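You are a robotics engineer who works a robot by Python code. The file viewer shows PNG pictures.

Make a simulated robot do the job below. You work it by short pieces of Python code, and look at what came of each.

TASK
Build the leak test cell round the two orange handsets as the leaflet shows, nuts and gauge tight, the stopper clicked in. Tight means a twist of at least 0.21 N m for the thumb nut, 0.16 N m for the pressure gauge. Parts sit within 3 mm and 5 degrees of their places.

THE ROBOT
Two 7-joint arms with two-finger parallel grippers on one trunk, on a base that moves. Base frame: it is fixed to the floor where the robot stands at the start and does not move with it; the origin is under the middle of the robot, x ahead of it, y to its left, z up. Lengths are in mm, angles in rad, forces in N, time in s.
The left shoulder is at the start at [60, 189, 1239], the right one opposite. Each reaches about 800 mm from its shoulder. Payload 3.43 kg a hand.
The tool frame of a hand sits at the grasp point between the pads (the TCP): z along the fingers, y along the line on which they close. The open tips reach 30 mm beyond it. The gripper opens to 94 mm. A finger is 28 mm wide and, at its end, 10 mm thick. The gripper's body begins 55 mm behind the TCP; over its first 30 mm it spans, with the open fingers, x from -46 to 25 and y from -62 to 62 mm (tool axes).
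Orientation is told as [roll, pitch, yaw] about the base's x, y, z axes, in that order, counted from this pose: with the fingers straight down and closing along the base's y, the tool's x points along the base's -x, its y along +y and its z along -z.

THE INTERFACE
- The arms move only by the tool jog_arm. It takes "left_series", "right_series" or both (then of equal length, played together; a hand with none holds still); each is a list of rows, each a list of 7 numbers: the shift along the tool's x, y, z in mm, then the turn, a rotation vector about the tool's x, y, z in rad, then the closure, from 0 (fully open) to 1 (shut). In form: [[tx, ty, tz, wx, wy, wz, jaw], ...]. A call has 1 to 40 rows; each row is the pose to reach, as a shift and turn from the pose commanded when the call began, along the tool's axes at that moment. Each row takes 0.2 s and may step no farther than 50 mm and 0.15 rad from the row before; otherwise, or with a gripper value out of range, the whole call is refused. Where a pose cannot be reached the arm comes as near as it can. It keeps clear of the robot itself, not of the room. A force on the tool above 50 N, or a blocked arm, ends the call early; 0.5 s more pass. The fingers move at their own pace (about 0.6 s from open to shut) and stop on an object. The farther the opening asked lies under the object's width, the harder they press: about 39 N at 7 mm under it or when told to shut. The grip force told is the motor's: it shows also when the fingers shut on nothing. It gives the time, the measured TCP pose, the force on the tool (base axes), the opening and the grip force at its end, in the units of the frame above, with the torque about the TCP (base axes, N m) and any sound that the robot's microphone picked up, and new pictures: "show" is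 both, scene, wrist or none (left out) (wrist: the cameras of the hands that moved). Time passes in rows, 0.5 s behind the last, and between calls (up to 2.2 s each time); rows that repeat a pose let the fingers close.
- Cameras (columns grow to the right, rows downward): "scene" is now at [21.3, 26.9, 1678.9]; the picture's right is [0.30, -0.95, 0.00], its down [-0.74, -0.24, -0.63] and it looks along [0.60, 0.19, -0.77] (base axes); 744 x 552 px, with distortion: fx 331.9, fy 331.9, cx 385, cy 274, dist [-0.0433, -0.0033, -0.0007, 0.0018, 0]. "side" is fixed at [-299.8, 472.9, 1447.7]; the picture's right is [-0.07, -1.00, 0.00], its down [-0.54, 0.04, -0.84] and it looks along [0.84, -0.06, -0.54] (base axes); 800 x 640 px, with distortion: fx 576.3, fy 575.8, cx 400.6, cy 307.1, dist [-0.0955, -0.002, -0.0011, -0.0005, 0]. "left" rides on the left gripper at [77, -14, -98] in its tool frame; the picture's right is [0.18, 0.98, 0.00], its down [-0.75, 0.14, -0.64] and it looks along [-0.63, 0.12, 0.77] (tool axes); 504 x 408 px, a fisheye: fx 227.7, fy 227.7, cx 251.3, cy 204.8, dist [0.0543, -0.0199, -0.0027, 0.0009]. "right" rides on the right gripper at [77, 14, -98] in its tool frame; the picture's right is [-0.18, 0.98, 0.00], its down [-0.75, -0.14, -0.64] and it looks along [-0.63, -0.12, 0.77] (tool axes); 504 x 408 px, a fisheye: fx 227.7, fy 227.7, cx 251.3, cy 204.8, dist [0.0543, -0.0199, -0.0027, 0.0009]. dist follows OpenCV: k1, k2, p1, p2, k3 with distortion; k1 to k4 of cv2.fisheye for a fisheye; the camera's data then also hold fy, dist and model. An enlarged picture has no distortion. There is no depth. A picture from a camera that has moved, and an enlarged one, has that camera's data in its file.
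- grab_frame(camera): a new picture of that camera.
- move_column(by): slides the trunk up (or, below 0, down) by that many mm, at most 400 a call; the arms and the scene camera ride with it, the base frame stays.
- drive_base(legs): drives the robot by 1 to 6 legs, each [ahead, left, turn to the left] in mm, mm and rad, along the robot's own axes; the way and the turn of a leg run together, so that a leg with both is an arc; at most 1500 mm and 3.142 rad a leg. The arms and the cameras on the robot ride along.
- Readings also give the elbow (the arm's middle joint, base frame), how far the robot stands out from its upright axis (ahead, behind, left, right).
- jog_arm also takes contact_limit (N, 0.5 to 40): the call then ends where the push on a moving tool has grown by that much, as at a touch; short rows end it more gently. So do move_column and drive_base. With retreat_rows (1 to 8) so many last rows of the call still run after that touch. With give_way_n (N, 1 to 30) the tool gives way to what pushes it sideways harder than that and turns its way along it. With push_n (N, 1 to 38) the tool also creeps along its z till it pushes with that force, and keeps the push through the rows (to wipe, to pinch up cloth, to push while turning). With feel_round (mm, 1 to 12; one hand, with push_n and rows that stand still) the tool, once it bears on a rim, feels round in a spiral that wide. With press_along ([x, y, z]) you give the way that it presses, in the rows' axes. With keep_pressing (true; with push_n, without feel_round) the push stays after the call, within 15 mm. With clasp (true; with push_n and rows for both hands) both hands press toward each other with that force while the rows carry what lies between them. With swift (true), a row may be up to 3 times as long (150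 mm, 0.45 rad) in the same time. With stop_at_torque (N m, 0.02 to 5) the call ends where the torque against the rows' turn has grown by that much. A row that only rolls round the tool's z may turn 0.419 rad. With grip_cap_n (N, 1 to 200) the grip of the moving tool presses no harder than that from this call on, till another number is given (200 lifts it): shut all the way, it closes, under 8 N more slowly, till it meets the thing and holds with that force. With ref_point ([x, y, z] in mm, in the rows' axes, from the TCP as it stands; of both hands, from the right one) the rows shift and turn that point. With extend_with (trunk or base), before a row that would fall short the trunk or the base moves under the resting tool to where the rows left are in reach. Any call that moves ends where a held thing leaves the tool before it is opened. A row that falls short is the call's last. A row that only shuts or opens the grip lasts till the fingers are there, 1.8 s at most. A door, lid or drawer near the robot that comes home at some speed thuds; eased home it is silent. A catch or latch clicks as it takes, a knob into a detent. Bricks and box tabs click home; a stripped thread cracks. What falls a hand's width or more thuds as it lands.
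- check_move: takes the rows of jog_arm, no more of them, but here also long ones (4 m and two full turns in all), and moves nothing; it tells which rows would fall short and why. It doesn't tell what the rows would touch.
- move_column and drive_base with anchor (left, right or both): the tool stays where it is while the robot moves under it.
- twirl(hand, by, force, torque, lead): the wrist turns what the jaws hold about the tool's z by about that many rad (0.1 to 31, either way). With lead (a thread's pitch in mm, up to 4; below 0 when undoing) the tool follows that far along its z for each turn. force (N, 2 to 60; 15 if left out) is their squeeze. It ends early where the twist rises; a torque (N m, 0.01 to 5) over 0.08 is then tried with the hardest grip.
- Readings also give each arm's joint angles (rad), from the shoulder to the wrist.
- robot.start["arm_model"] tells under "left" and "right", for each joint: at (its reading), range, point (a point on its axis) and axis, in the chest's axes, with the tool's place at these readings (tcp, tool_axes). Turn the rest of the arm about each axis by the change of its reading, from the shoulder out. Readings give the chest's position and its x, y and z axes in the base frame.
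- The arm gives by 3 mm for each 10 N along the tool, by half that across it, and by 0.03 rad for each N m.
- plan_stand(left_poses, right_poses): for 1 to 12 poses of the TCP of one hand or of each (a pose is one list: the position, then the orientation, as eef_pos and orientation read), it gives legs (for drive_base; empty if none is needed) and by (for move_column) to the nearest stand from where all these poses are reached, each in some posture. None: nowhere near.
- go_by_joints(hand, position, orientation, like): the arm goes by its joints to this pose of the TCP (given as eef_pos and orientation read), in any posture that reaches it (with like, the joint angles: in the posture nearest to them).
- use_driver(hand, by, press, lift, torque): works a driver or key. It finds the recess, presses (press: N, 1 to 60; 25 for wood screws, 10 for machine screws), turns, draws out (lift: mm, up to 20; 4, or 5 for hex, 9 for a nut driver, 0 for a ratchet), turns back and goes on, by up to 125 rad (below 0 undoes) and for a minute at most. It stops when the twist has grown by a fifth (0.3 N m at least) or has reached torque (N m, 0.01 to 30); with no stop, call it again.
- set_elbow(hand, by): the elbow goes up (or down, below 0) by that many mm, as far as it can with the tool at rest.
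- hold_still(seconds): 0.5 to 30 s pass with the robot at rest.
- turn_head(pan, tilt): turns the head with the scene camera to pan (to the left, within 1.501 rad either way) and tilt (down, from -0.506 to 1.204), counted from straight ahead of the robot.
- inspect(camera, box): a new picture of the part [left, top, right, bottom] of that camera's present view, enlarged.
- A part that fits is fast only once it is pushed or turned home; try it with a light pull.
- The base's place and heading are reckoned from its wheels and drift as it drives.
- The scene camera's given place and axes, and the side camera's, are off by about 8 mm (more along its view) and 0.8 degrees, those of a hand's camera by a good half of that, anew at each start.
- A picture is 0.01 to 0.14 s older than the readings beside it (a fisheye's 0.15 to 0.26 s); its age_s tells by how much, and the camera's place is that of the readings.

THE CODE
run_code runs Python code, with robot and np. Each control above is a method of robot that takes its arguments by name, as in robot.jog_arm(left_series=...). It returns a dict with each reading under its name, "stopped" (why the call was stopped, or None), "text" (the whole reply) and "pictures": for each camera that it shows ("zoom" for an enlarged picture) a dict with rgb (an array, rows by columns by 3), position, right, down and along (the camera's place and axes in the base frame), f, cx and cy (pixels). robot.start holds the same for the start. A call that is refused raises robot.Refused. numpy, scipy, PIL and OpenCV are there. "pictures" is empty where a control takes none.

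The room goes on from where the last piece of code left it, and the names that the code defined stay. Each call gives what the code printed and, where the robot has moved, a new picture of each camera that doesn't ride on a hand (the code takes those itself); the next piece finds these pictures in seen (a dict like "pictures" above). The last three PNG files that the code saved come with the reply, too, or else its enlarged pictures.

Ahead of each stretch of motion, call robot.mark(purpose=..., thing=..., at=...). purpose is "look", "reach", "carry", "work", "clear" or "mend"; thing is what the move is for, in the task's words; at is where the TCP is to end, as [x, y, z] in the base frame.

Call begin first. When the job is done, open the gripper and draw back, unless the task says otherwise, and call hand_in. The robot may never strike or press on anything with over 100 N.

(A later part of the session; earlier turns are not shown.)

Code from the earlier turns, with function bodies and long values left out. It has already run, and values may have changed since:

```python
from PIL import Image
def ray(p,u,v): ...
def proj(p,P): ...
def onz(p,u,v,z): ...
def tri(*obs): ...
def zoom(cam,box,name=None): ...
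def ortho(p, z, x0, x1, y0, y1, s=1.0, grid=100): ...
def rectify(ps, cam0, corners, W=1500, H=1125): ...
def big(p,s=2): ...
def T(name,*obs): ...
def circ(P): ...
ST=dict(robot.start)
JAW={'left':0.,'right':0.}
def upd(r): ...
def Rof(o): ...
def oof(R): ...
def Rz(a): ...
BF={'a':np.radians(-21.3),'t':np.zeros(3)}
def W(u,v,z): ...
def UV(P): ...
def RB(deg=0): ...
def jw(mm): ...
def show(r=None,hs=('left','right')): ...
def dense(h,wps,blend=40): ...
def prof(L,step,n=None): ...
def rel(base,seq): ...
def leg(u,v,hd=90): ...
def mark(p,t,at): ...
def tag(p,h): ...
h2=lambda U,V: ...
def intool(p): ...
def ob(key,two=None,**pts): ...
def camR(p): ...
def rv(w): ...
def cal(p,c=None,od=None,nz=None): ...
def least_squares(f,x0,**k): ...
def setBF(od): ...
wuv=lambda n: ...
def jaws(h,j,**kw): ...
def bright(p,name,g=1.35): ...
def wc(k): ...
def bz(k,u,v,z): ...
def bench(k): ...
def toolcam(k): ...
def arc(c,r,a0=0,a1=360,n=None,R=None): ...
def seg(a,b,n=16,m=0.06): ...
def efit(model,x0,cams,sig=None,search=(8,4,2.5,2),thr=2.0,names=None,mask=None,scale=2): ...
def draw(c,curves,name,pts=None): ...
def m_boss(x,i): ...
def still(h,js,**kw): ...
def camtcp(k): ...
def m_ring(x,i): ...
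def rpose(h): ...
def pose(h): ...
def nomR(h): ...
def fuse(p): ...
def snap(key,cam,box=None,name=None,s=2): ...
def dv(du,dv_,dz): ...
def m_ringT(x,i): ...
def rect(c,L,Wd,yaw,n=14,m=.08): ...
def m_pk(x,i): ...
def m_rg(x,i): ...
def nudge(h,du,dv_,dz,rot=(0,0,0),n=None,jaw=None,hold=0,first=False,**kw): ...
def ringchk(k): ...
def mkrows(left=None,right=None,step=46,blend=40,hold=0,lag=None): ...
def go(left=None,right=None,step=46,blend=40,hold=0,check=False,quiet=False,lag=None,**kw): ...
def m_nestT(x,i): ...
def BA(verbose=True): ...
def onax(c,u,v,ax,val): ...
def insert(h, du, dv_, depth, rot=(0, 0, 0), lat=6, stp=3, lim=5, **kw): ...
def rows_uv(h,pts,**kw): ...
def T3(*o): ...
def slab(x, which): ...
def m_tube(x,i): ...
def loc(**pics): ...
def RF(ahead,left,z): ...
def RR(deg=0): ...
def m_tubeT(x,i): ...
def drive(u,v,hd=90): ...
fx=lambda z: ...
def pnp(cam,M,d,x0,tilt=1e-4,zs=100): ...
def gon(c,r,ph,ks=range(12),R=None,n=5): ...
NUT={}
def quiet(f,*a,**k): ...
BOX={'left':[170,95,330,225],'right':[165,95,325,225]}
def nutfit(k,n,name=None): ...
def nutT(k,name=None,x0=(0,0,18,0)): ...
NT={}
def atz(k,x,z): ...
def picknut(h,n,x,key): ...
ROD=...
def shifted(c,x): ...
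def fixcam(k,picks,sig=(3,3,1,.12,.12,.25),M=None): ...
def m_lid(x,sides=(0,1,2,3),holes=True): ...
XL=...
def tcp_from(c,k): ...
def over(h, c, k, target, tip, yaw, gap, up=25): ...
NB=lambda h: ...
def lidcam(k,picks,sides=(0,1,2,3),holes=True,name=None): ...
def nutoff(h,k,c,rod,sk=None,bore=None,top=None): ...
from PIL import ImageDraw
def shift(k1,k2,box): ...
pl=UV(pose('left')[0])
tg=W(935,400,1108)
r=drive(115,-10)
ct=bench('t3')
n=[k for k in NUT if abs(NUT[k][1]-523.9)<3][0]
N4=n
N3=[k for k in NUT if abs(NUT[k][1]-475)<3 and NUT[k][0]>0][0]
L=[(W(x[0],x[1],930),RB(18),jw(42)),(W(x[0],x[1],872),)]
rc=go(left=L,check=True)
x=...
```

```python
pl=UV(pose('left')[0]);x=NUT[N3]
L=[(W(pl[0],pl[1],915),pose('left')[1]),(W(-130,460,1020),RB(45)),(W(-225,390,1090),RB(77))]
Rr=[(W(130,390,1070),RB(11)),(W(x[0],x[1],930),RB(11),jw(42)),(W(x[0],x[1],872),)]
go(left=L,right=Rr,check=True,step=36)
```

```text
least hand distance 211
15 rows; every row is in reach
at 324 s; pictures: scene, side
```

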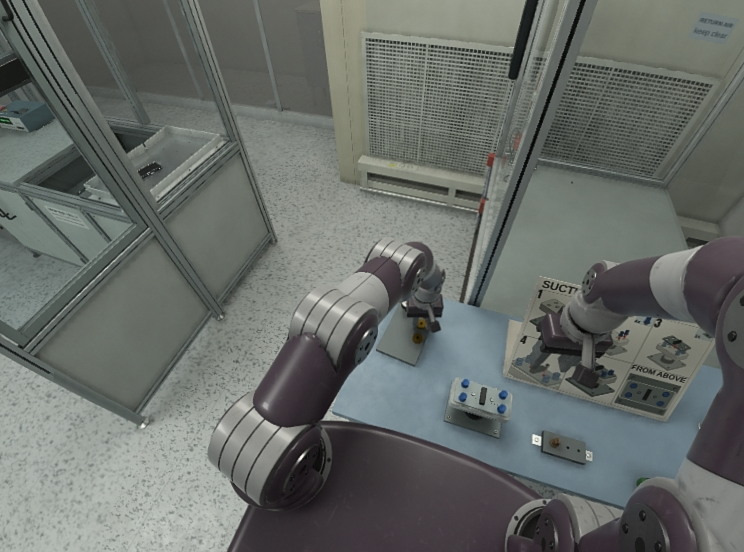

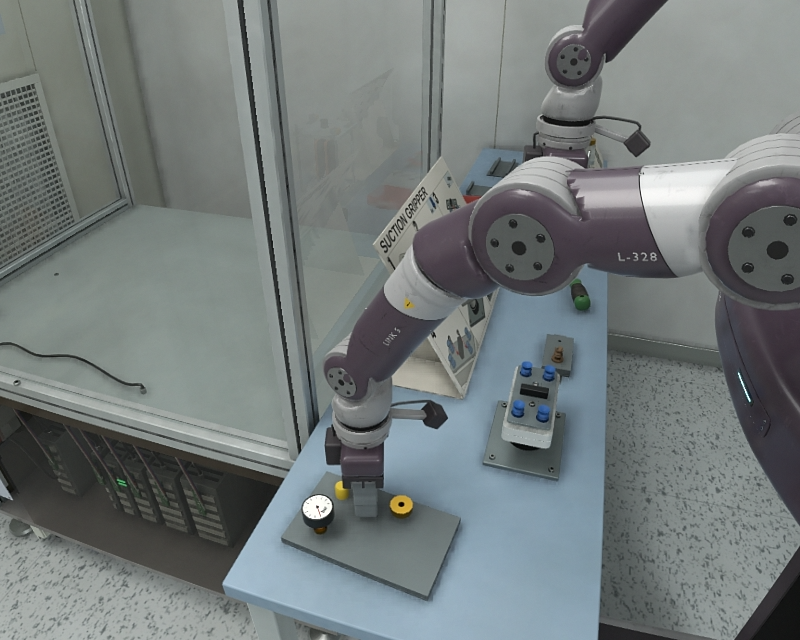

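```python
mark('reach','thumb nut',W(x[0],x[1],845))
r=go(left=L,right=Rr,step=38,blend=30,lag=dict(right=2),hold=1)
snap('n3a','right',BOX['right']);x=nutfit('n3a',N3,['n3f']);print(atz('n3a',x,827.3)-UV(pose('right')[0]))
```

```text
least hand distance 250
stopped: None | t 327.9 [("left joints allow a turn about the tool's z of", [3.84, -1.92]), ("right joints allow a turn about the tool's z of", [2.618, -3.316])]
left uvz [-225.77  391.67 1090.2 ] rpy [-0.11  0.11 76.95] F [ 0.7 -1.1  0. ] M [-0.    0.03  0.03] w 27.7 g 39.2 q [0.356, 0.229, 0.529, 1.747, 0.003, 0.635, 0.979] elb [-159.  214. 1494.]
right uvz [ 12.29 475.89 873.7 ] rpy [-0.06 -0.06 10.95] F [-0.  -0.5  0.5] M [-0.02  0.02  0.02] w 42.4 g 0.1 q [-0.559, 1.204, 0.325, 0.969, 0.0, 0.642, 0.368] elb [ 117.  312. 1275.]
base [89.3 -7.7  0. ] 89.72 chest z 1246.5
fit [ 13.89 476.39 829.16] n 84 med px 0.15 sd [0.02 0.1  0.17]
[  1.114   1.192 -46.893]
at 328 s; pictures: scene, side, n3f.png
```

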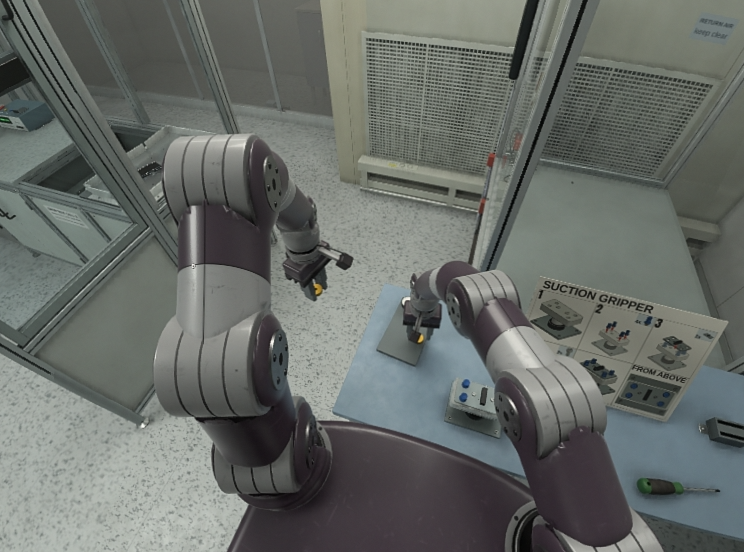

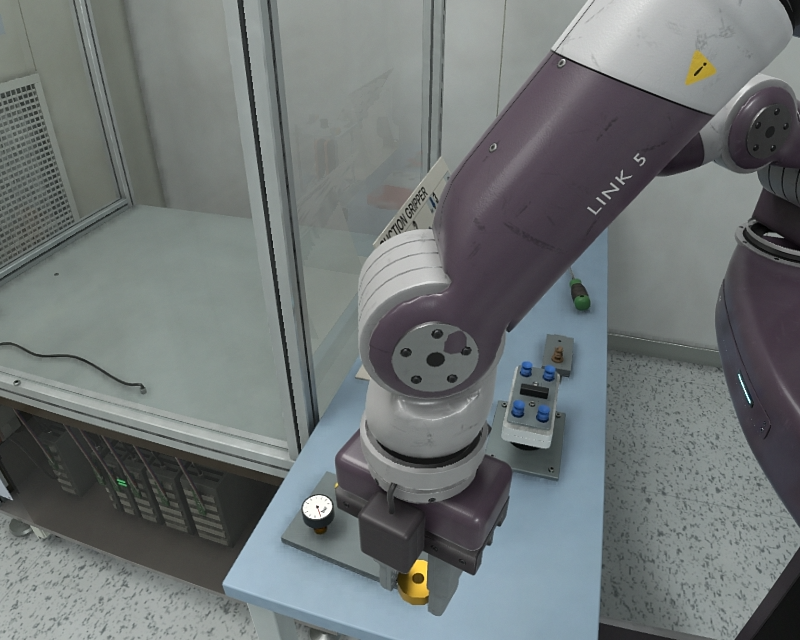

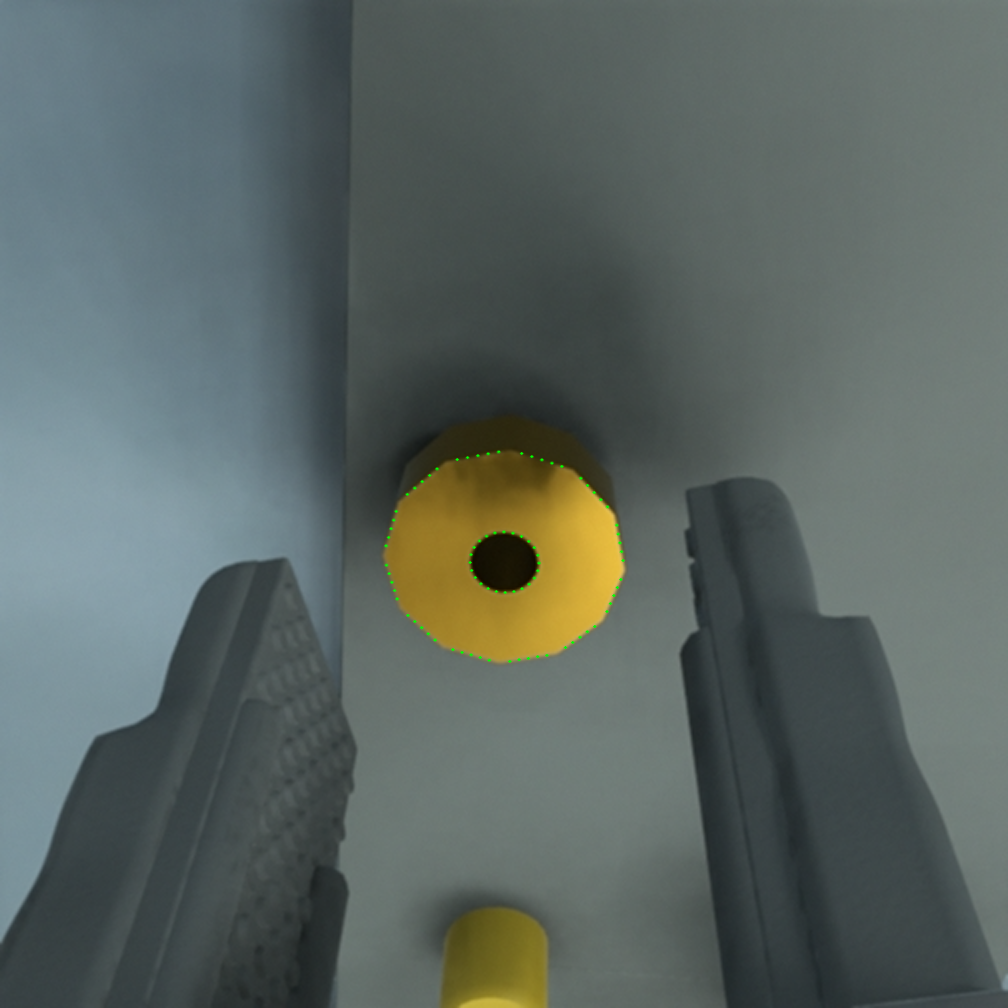

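```python
NT['right']=picknut('right',N3,atz('n3a',x,828.6),'p3')
```

```text
stopped: None | t 328.9 [("right joints allow a turn about the tool's z of", [2.618, -3.316])]
right uvz [ 14.03 474.93 845.1 ] rpy [-0.11  0.11 11.01] F [ 0.3 -0.3  0.9] M [ 0.01  0.03 -0.01] w 38.3 g 0.1 q [-0.559, 1.295, 0.312, 0.906, -0.002, 0.63, 0.368] elb [ 114.  312. 1249.]
base [89.3 -7.7  0. ] 89.72 chest z 1246.5
fit [ 11.74 476.35 826.44] n 83 med px 0.15 sd [0.02 0.1  0.13]
left to go [ -1.505   0.737 -18.654]
stopped: None | t 329.7 [("right joints allow a turn about the tool's z of", [2.618, -3.316])]
right uvz [ 12.01 477.81 845.2 ] rpy [-0.11  0.11 11.01] F [-0.3  0.8 -0.6] M [0.   0.02 0.  ] w 34.3 g 0.1 q [-0.56, 1.304, 0.305, 0.894, -0.002, 0.641, 0.37] elb [ 114.  316. 1248.]
base [89.3 -7.7  0. ] 89.72 chest z 1246.5
stopped: None | t 330.3 [('left_mean force', [0.15, 0.16, -0.61]), ('right_mean force', [0.29, -0.19, -0.01]), ("right joints allow a turn about the tool's z of", [2.618, -3.316])]
right uvz [ 12.42 477.85 845.1 ] rpy [-0.11 -0.11 11.01] F [ 0.2 -0.2  0.3] M [-0.03  0.01  0.01] w 27.9 g 39.5 q [-0.56, 1.297, 0.311, 0.902, -0.005, 0.625, 0.374] elb [ 114.  315. 1250.]
base [89.3 -7.7  0. ] 89.72 chest z 1246.5
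fit [ 0.41 -0.03 18.02 -0.27] n 69 med px 0.23 sd [0.12 0.04 0.17 0.75]
at 330 s; pictures: scene, side, a.png, b.png
```

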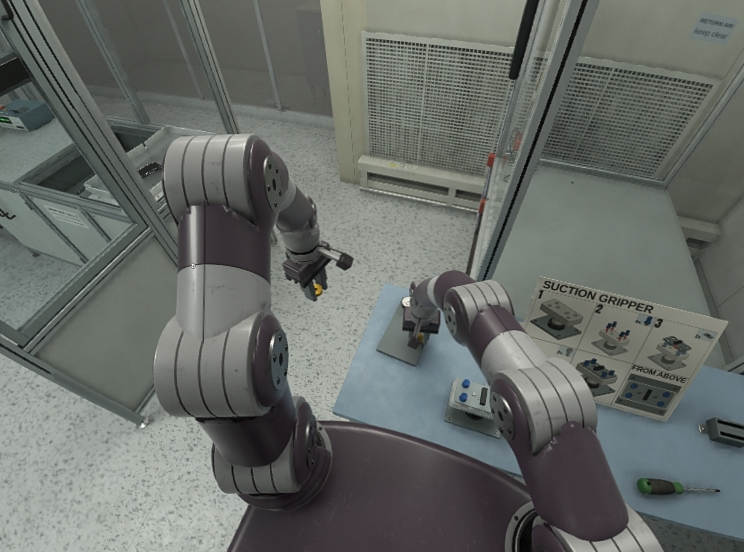

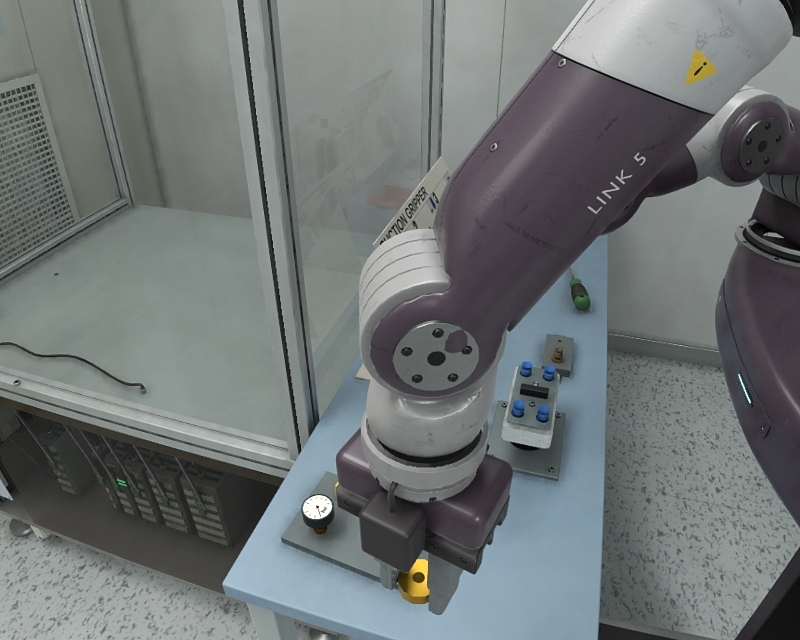

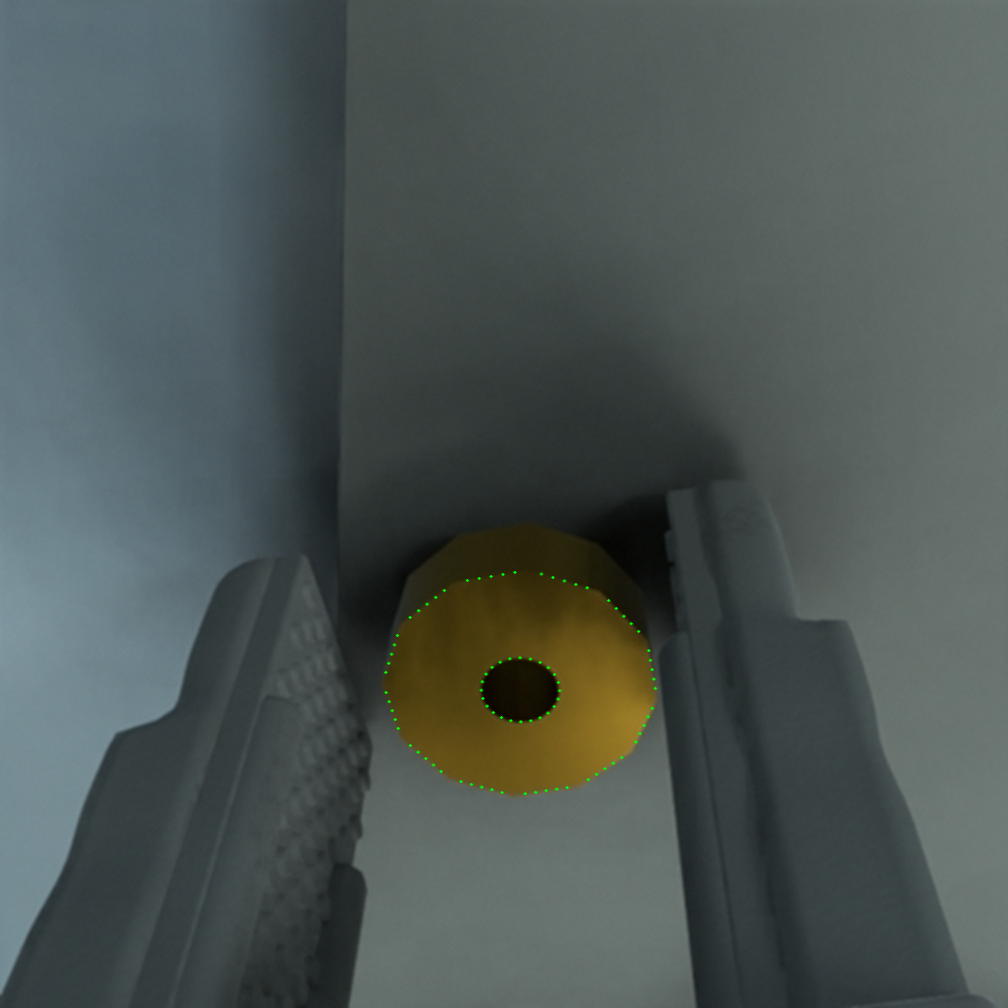

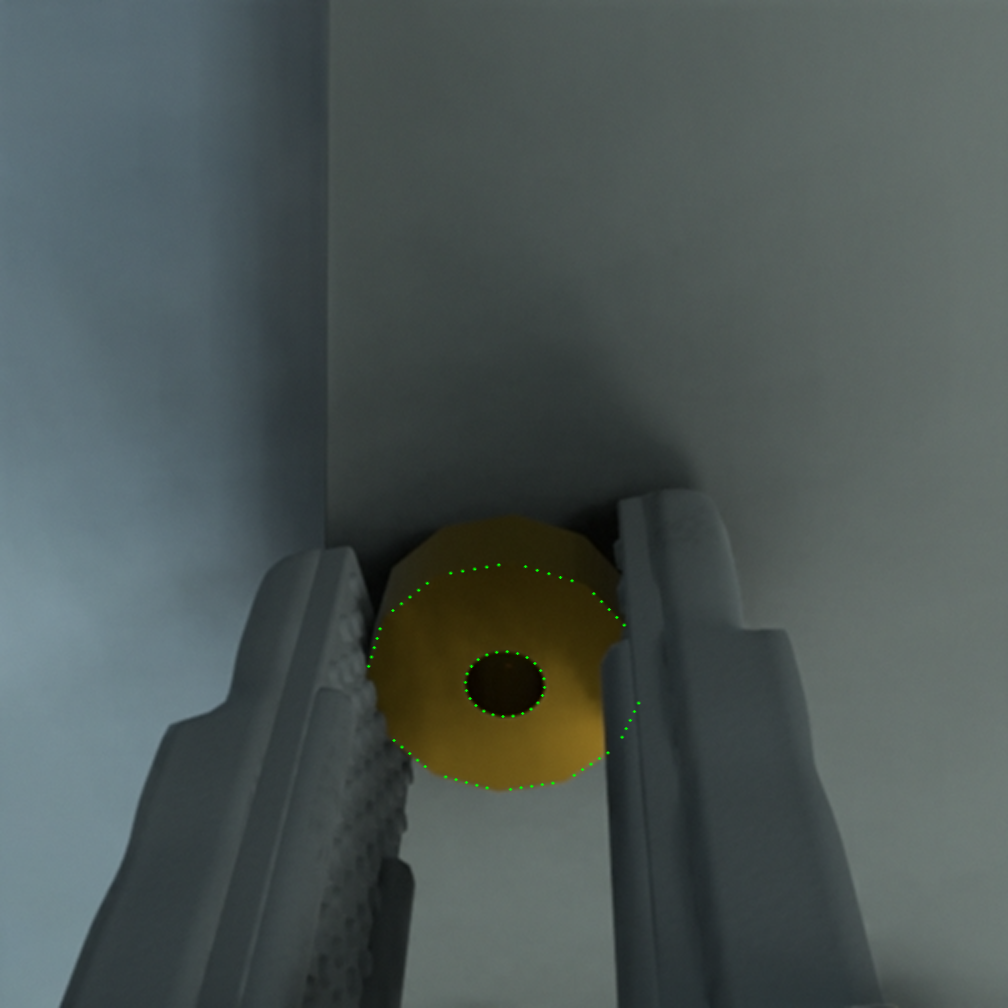

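```python
pr=UV(pose('right')[0])
mark('carry','thumb nut',W(*ROD['rBL'][:2],1035))
r=go(right=[(W(pr[0],pr[1],905),pose('right')[1]),(RF(412,-42,1112),RB(-77))],step=42,blend=30)
assert r['stopped'] is None
r=drive(1032,-25)
snap('c4r','right',None,'c4r');snap('c4s','scene',None,None)
c=bench('c4r');print({n:(proj(c,ROD[n])[0]*2).round(0) for n in ROD})
```

```text
stopped: None | t 334.1 [("right joints allow a turn about the tool's z of", [1.222, -4.712])]
right uvz [ 133.47  403.2  1110.6 ] rpy [ -0.11   0.   -77.  ] F [-1.3 -0.2 -0.3] M [-0.01 -0.03  0.02] w 27.8 g 38.8 q [-0.393, 0.276, 0.436, 1.707, 0.0, 0.723, 1.738] elb [ 214.  212. 1500.]
base [89.3 -7.7  0. ] 89.72 chest z 1247.5
stopped: None | t 339.2 []
left uvz [ 688.22  375.2  1089.7 ] rpy [-0.11  0.17 77.64] F [ 0.6  0.6 -0.4] M [-0.01 -0.   -0.02] w 27.7 g 39.2 q [0.356, 0.229, 0.531, 1.747, 0.005, 0.635, 0.977] elb [ 759.  199. 1494.]
right uvz [1045.85  392.85 1111.5 ] rpy [ -0.06  -0.06 -76.25] F [-0.1  0.4 -0.2] M [ 0.03  0.01 -0.01] w 27.8 g 38.9 q [-0.391, 0.278, 0.435, 1.705, 0.002, 0.724, 1.737] elb [1130.  202. 1497.]
base [1013.3  -18.1    0. ] 90.98 chest z 1247.9
{'rFR': array([257., 123.]), 'rBR': array([296., 353.]), 'rBL': array([518., 361.]), 'rFL': array([541., 115.])}
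at 339 s; pictures: scene, side, c4r.png
```

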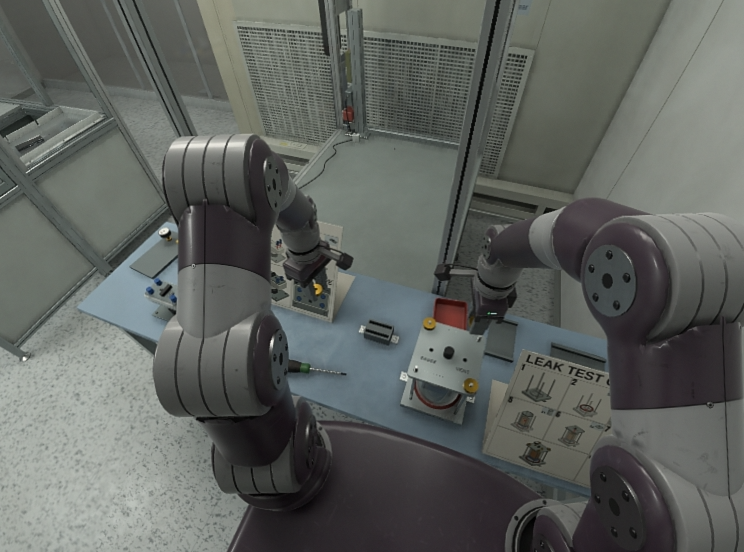

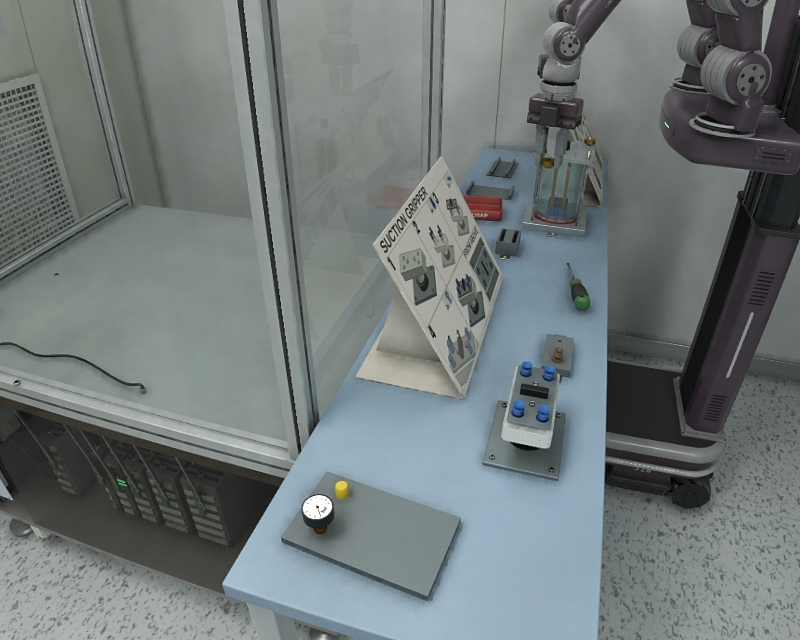

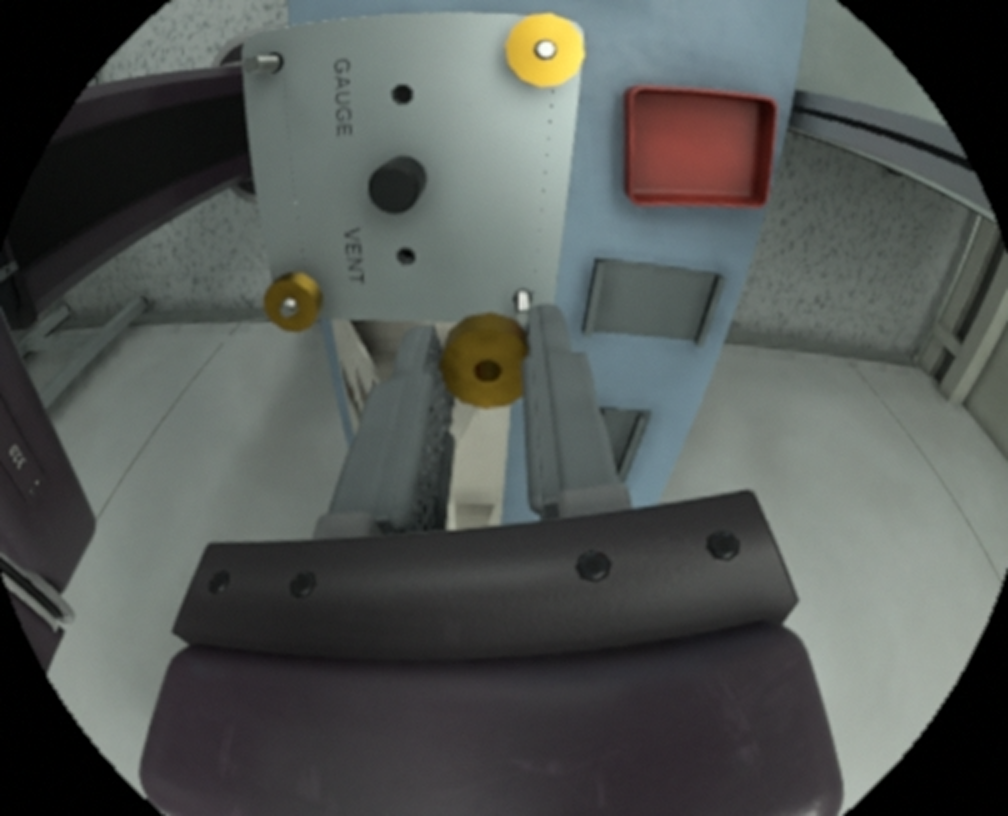

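```python
pk=dict(rFL=(545,48.5),rFR=(249,64),rBR=(288,305),rBL=(523,309))
loc(c4r=pk);show()
c=lidcam('c4r',pk,name=['c4f']);t,R=tcp_from(c,'c4r');print(t,UV(pose('right')[0])-t)
assert np.linalg.norm(UV(pose('right')[0])-t)<4
r=over('right',c,'c4r',ROD['rBL'],NB('right'),-77,6,up=15)
snap('n3z','right',BOX['right'],'n3z');NT['right']=nutT('n3z',None,x0=NT['right'])
snap('n3b','right',None,'n3b')
snap('n3h','scene',[405,285,525,375],'n3h')
```

```text
odo [ 20.727 -17.878  -0.029] res [-0.1 -1.7  0.6 -0.7 -0.9  1.7  0.2  1.8]
left uvz [ 715.8   378.45 1089.7 ] rpy [-0.11  0.17 77.14] F [ 0.7  0.6 -0.4] M [-0.01 -0.   -0.02] w 27.7 g 39.2 q [0.356, 0.229, 0.531, 1.747, 0.005, 0.635, 0.977] elb [ 785.  202. 1494.]
right uvz [1072.67  393.48 1111.62] rpy [ -0.08  -0.03 -76.73] F [-0.1  0.4 -0.2] M [ 0.03  0.01 -0.01] w 27.8 g 38.9 q [-0.391, 0.278, 0.435, 1.705, 0.002, 0.724, 1.737] elb [1156.  202. 1497.]
base [1037.4  -17.6    0. ] 90.48 chest z 1247.9
fixcam [-0.25  0.22  1.76  0.   -0.   -0.  ] [-0.9 -1.1  1.4 -0.6 -0.2  0.9 -0.2  1.2]
fit [-0.73 -0.91 -3.59  0.05 -0.03  0.19] n 174 med px 0.25 sd [0.35 0.35 0.21 0.09 0.09 0.06]
[1071.74   393.138 1109.841] [0.925 0.338 1.777]
stopped: None | t 340.8 [('left_mean force', [0.32, -0.02, -0.41]), ('right_mean force', [-0.05, 0.14, -0.2]), ("right joints allow a turn about the tool's z of", [1.222, -4.538])]
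right uvz [1093.91  407.97 1060.2 ] rpy [ -0.06  -0.06 -76.76] F [0.3 0.1 0. ] M [0.03 0.   0.02] w 27.8 g 39.0 q [-0.332, 0.382, 0.49, 1.667, 0.002, 0.602, 1.676] elb [1157.  238. 1470.]
base [1037.3  -17.7    0. ] 90.48 chest z 1247.6
fit [ 0.51 -0.   17.97 -0.24] n 69 med px 0.14 sd [0.11 0.04 0.16 0.67]
at 341 s; pictures: scene, side, n3z.png, n3b.png, n3h.png
```

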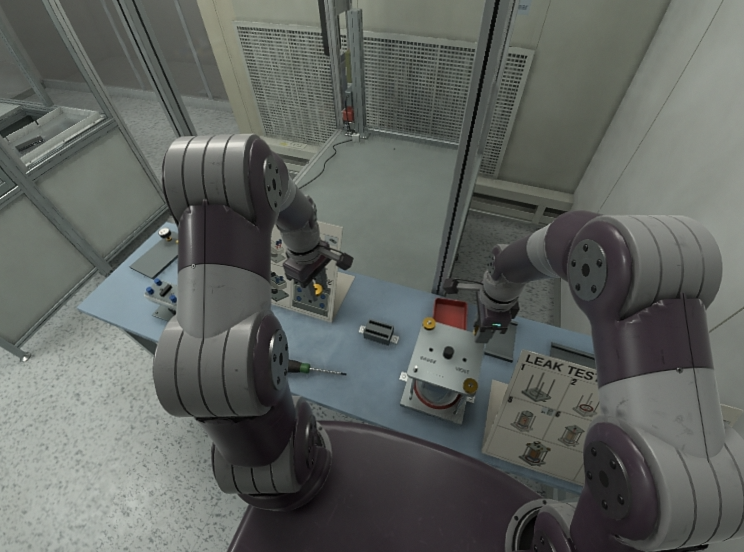

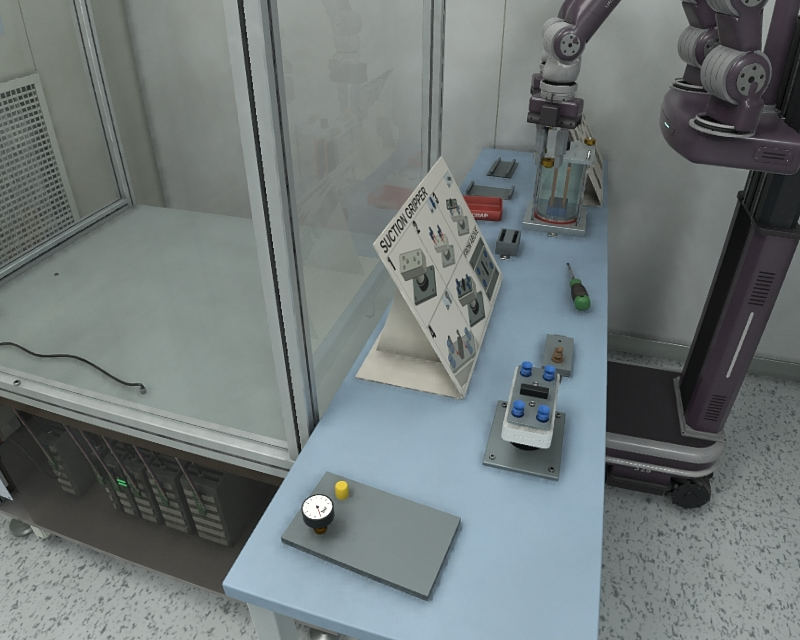

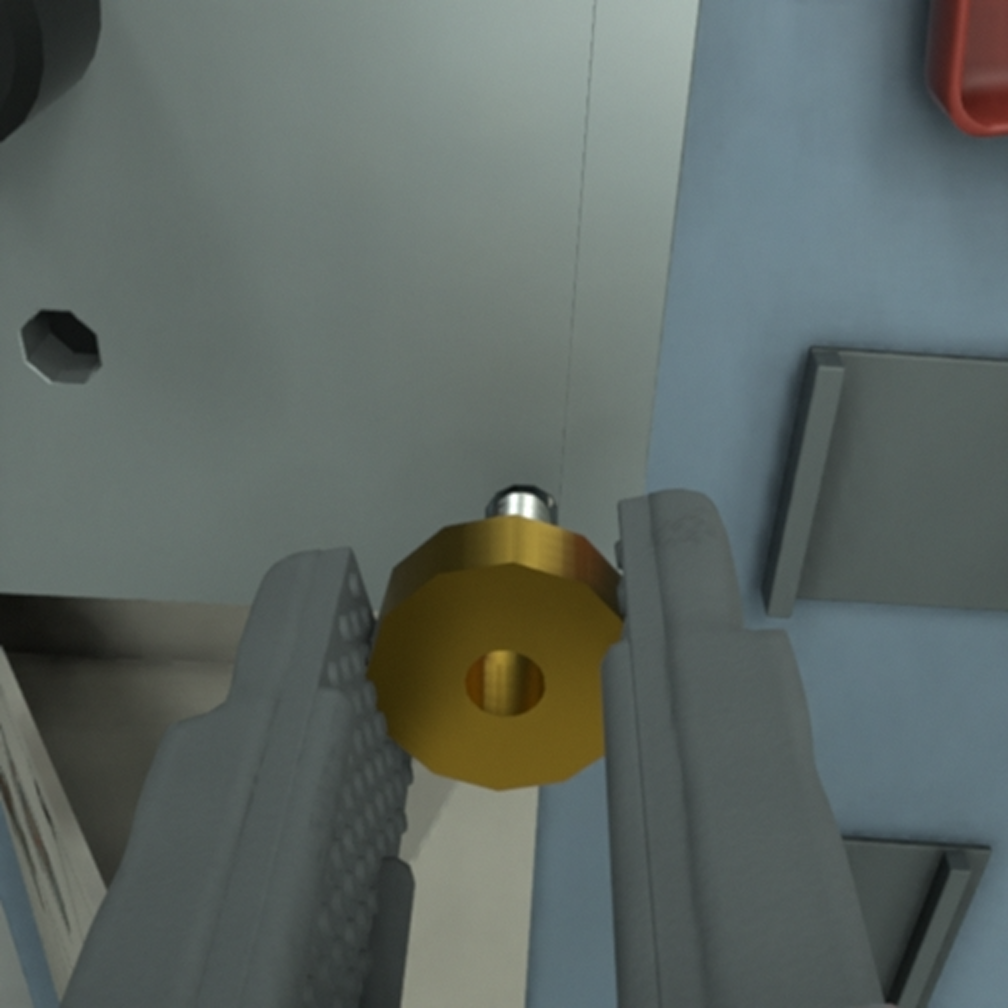

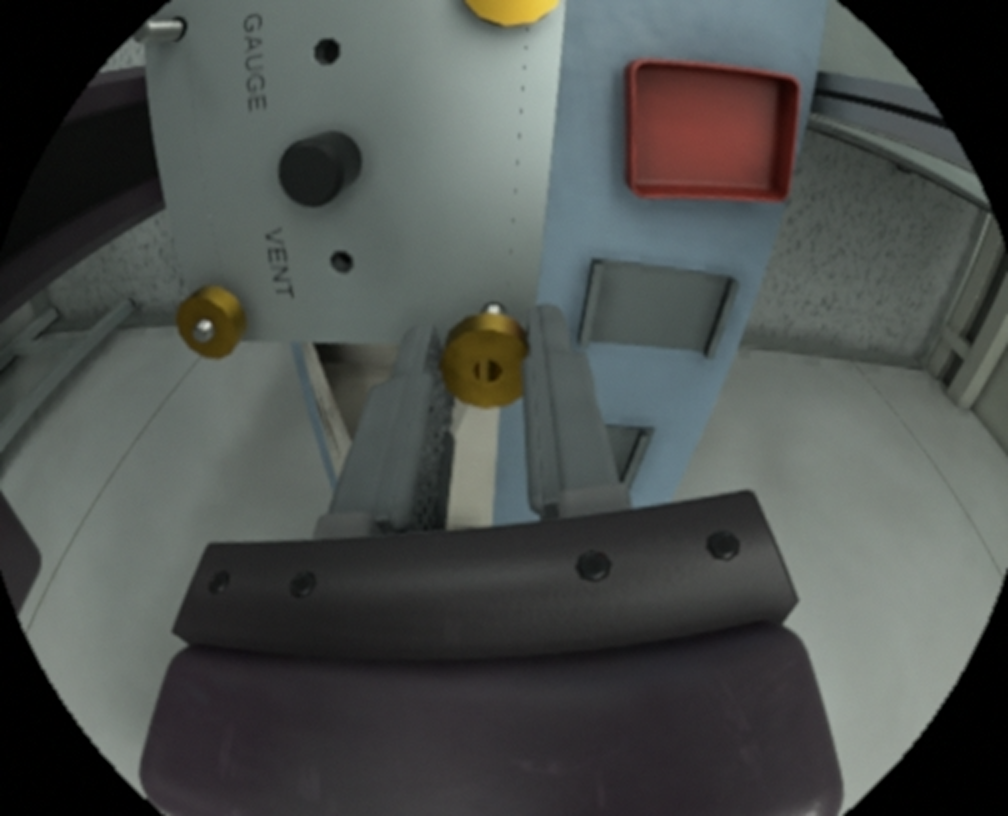

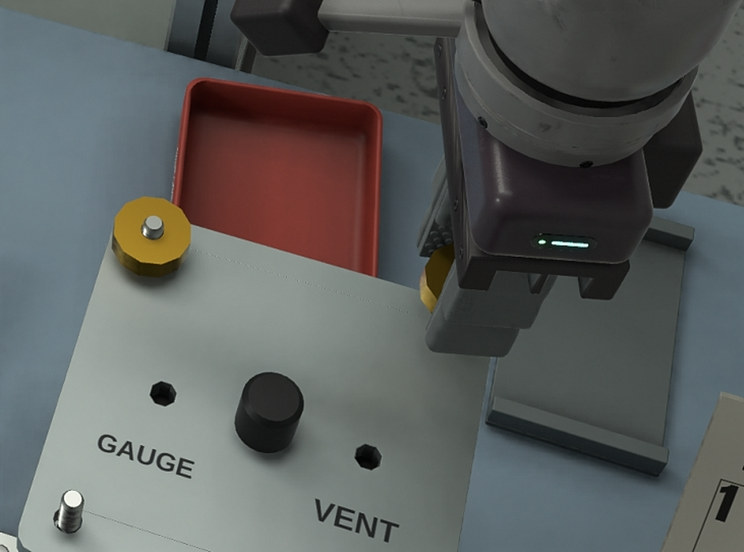

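```python
c=lidcam('n3b',dict(rBR=(201,331),rFR=(143,32)));e=nutoff('right','n3b',c,'rBL')
def rodline(h,k,px,zrel):
    # offset foot-rod if the rod's axis is seen at px, zrel mm under the nut's foot
    c=bench(k);t,R=tcp_from(c,k);f=t+R@NB(h);return (f-onz(c,*h2(*px),f[2]-zrel))[:2]
for z in(22,24,26,28): print(z,rodline('right','n3z',(521.5,514),z))
def rodcam(k,names):
    c=bench(k);o=c['position']
    def mdl(x,i):
        Q=rv(np.radians(x[3:6]));cs=[arc(ROD[n],3.1,0,345,24) for n in names]+m_lid(XL,(),True)
        return [o+(P-o-x[:3])@Q for P in cs]
    return shifted(c,efit(mdl,np.zeros(6),[c],sig=(3,3,1,.1,.1,.2),search=(5,3,2,1.5)))
def ovl(ch,h,rod,e,name='ov'):
    yaw=np.degrees(oof(Rz(-BF['a']-np.pi/2)@pose(h)[1])[2]);ph=yaw+90-NT[h][3]
    cs=gon(ROD[rod]+e+[0,0,15.8],14.58,ph)+gon(ROD[rod]+e+[0,0,5.8],14.58,ph)
    m=proj(ch,ROD[rod]+e+[0,0,10])[0].round().astype(int);w=int(np.linalg.norm(proj(ch,ROD[rod]+e+[0,0,10]+25*ch['right'])[0]-m));s=490//w
    im=Image.fromarray(ch['rgb']).crop((m[0]-w,m[1]-w,m[0]+w,m[1]+w)).resize((2*w*s,2*w*s),Image.BICUBIC);D=ImageDraw.Draw(im)
    for P in proj(ch,np.vstack(cs)):
        x,y=(P+.5-m+w)*s;D.ellipse([x-1.5,y-1.5,x+1.5,y+1.5],fill=(0,255,0))
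    im.save(name+'.png');print('px/mm',w*s/25)
snap('n3h','scene',[398,308,510,392],'n3h');print({n:proj(bench('n3h'),ROD[n])[0].round(1) for n in ROD})
snap('n3s','side',[520,120,565,156],'n3s')
```

```text
fixcam [-3.42  0.5   1.07 -0.    0.    0.  ] [ 0.4  0.  -0.4 -0.2]
fit [-0.11 -1.2  -3.01  0.08  0.02  0.27] n 123 med px 0.28 sd [0.3  0.26 0.2  0.09 0.08 0.07]
hand: foot-rod [-1.924 -0.722  6.562] tilt [-0.01  0.01]
22 [ 0.428 -1.015]
24 [-0.632 -1.005]
26 [-1.691 -0.996]
28 [-2.75  -0.986]
{'rFR': array([113.4, 383.8]), 'rBR': array([471.1, 496.8]), 'rBL': array([527. , 182.8]), 'rFL': array([200.1,  89.7])}
at 341 s; pictures: n3h.png, n3s.png
```

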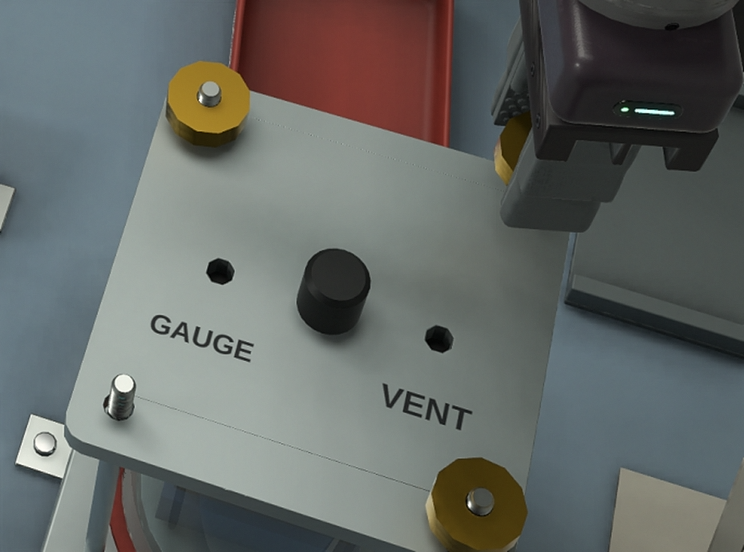

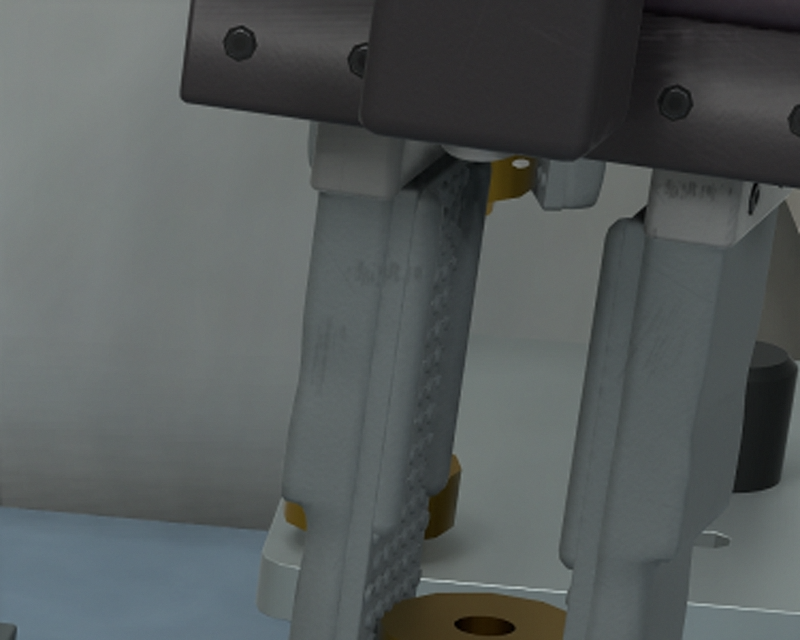

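```python
ch=fixcam('n3h',dict(rFR=(123.5,383),rFL=(210.5,88.5),rBR=(481.5,497)),sig=(4,4,1,.12,.12,.25))
ovl(ch,'right','rBL',np.array([-1.9,-1.0,6.5]))
```

```text
fixcam [-2.03 -0.11 -0.27 -0.07  0.01  0.18] [ 0.  -0.2 -0.1  0.2  0.1 -0. ]
px/mm 17.52
at 341 s; pictures: ov.png
```

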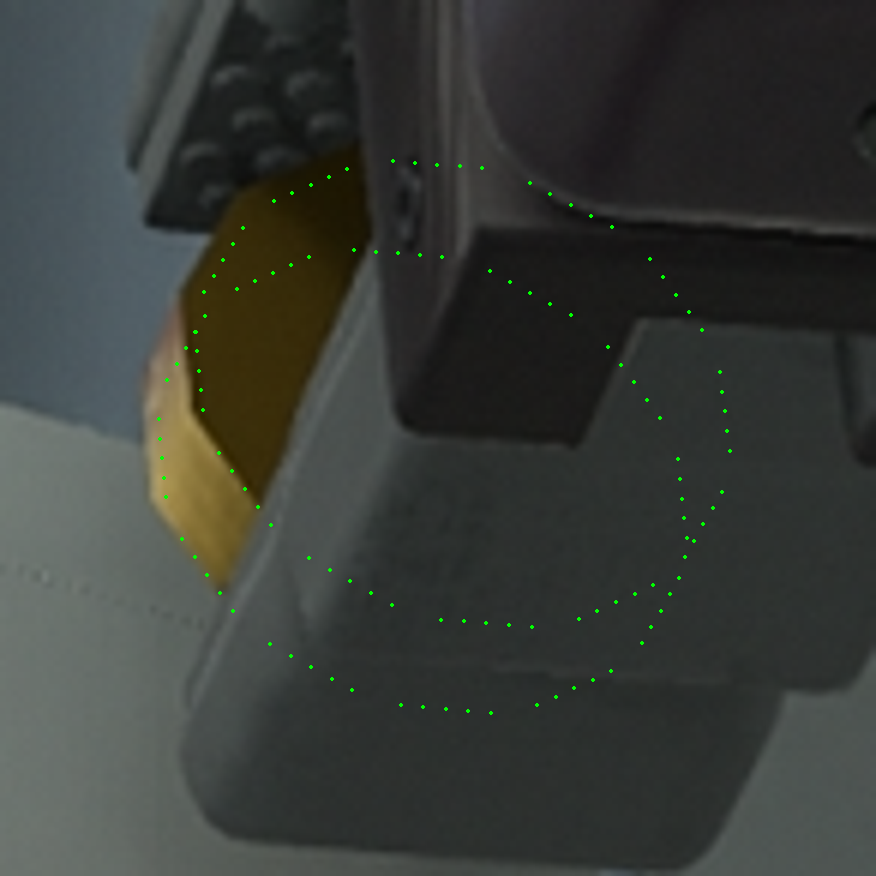

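```python
mark('carry','thumb nut',pose('right')[0]+dv(2.3,.8,-24))
r=insert('right',2.3,0.8,25.5,lat=4.5,stp=1.5,lim=3.5)
snap('n3z2','right',BOX['right'],'n3z2')
```

```text
stopped: stopped in row 17 (right hand): the force on the tool changed by as much as was asked; the commanded pose now lies on the row's line, as far along as the tool got | t 344.8 [("right joints allow a turn about the tool's z of", [1.222, -4.538]), ('stopped in row 17 (right hand)', "the force on the tool changed by as much as was asked; the commanded pose now lies on the row's line, as far along as the tool got")]
right uvz [1095.26  408.03 1036.9 ] rpy [ -0.17  -0.06 -76.76] F [ 0.9 -0.2 -1.1] M [-0.03 -0.03 -0.01] w 27.1 g 39.2 q [-0.325, 0.433, 0.517, 1.649, 0.0, 0.545, 1.67] elb [1151.  246. 1458.]
base [1037.3  -17.7    0. ] 90.48 chest z 1247.5
at 345 s; pictures: scene, side, n3z2.png
```

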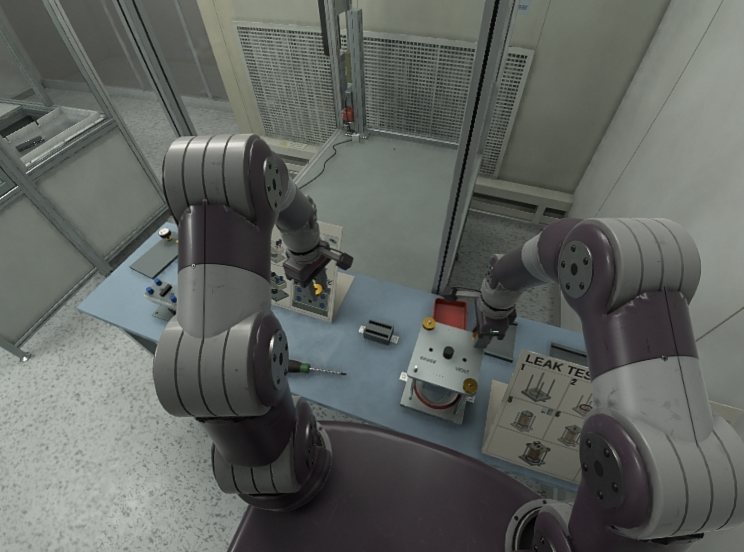

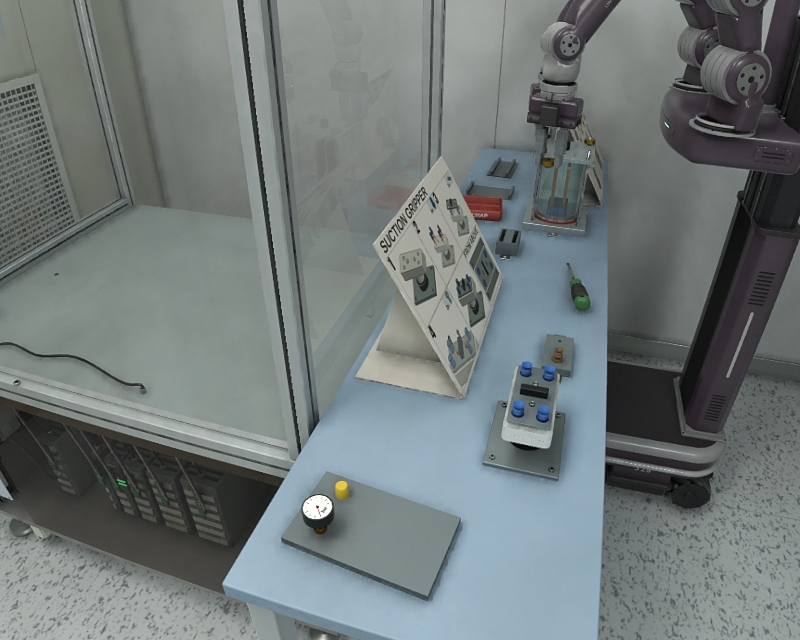

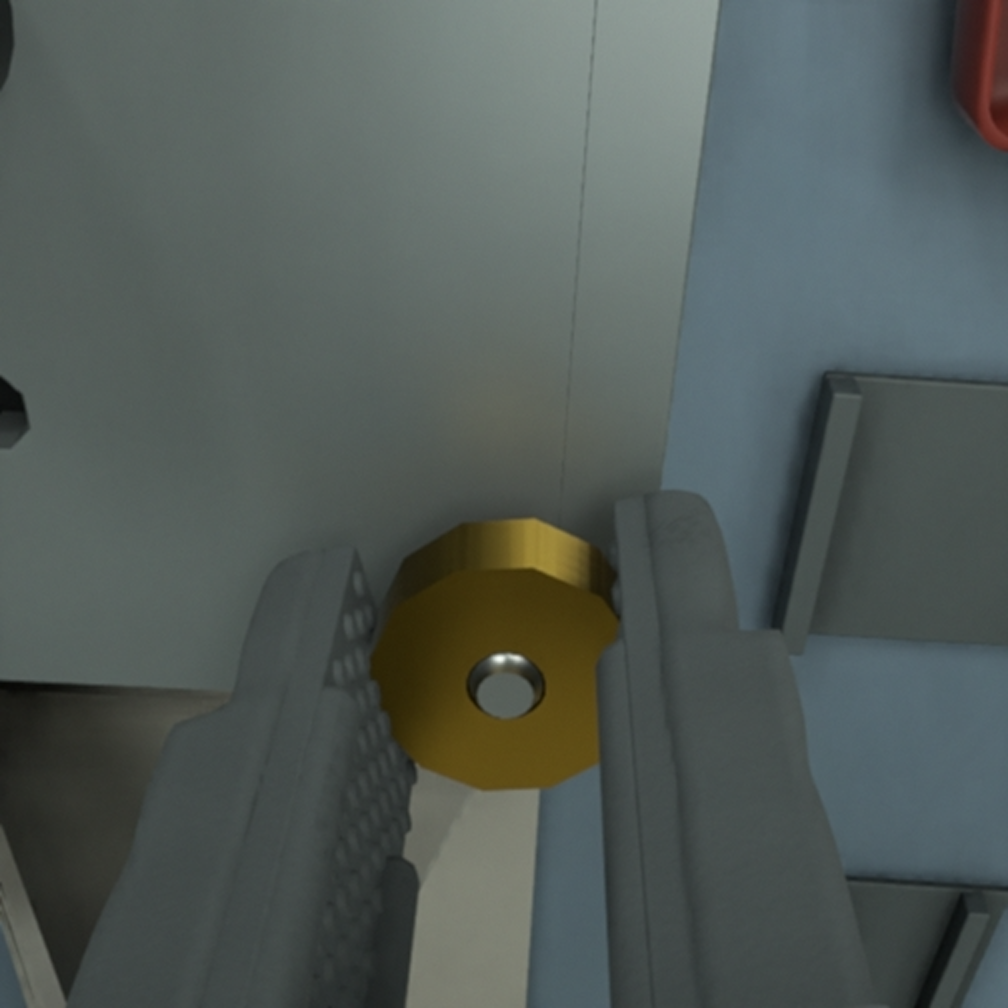

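```python
mark('work','thumb nut',pose('right')[0]+[0,0,-3.5])
r=upd(robot.twirl(hand='right',by=22,force=15,torque=0.28,lead=1.25));JAW['right']=jw(ST['right_grip_width']);show(r,['right']);print(r['text'][-150:])
snap('n3z3','right',BOX['right'],'n3z3')
snap('m4','side',[560,115,620,163],'m4')
print('rFR hole',shift('m1','m4',(325,570,460,635)),'vent txt',shift('m1','m4',(185,395,250,445)))
```

```text
stopped: the twist at the wrist rose to the torque asked for | t 399.0 [('left_mean force', [-0.26, -0.23, -0.83]), ('right_mean force', [0.41, -0.38, 0.12]), ('fingers rolled', 18.658), ('strokes', 9)]
right uvz [1093.37  407.99 1032.  ] rpy [-0.06  0.57 -5.6 ] F [0.  0.  0.3] M [-0.01 -0.01 -0.05] w 42.5 g 0.1 q [-0.325, 0.426, 0.557, 1.616, 0.003, 0.55, 0.429] elb [1152.  249. 1449.]
base [1037.2  -17.7    0. ] 90.48 chest z 1247.6
 [-0.0002, 0.0018, 1.0]]
head pan, tilt: [0.309, 0.883]
fingers rolled: 18.658
strokes: 9
stopped: the twist at the wrist rose to the torque asked for
rFR hole (array([ 0.01, -0.6 ], dtype=float32), 0.945) vent txt (array([-1.76, -1.19], dtype=float32), 0.888)
at 399 s; pictures: scene, side, n3z3.png, m4.png
```

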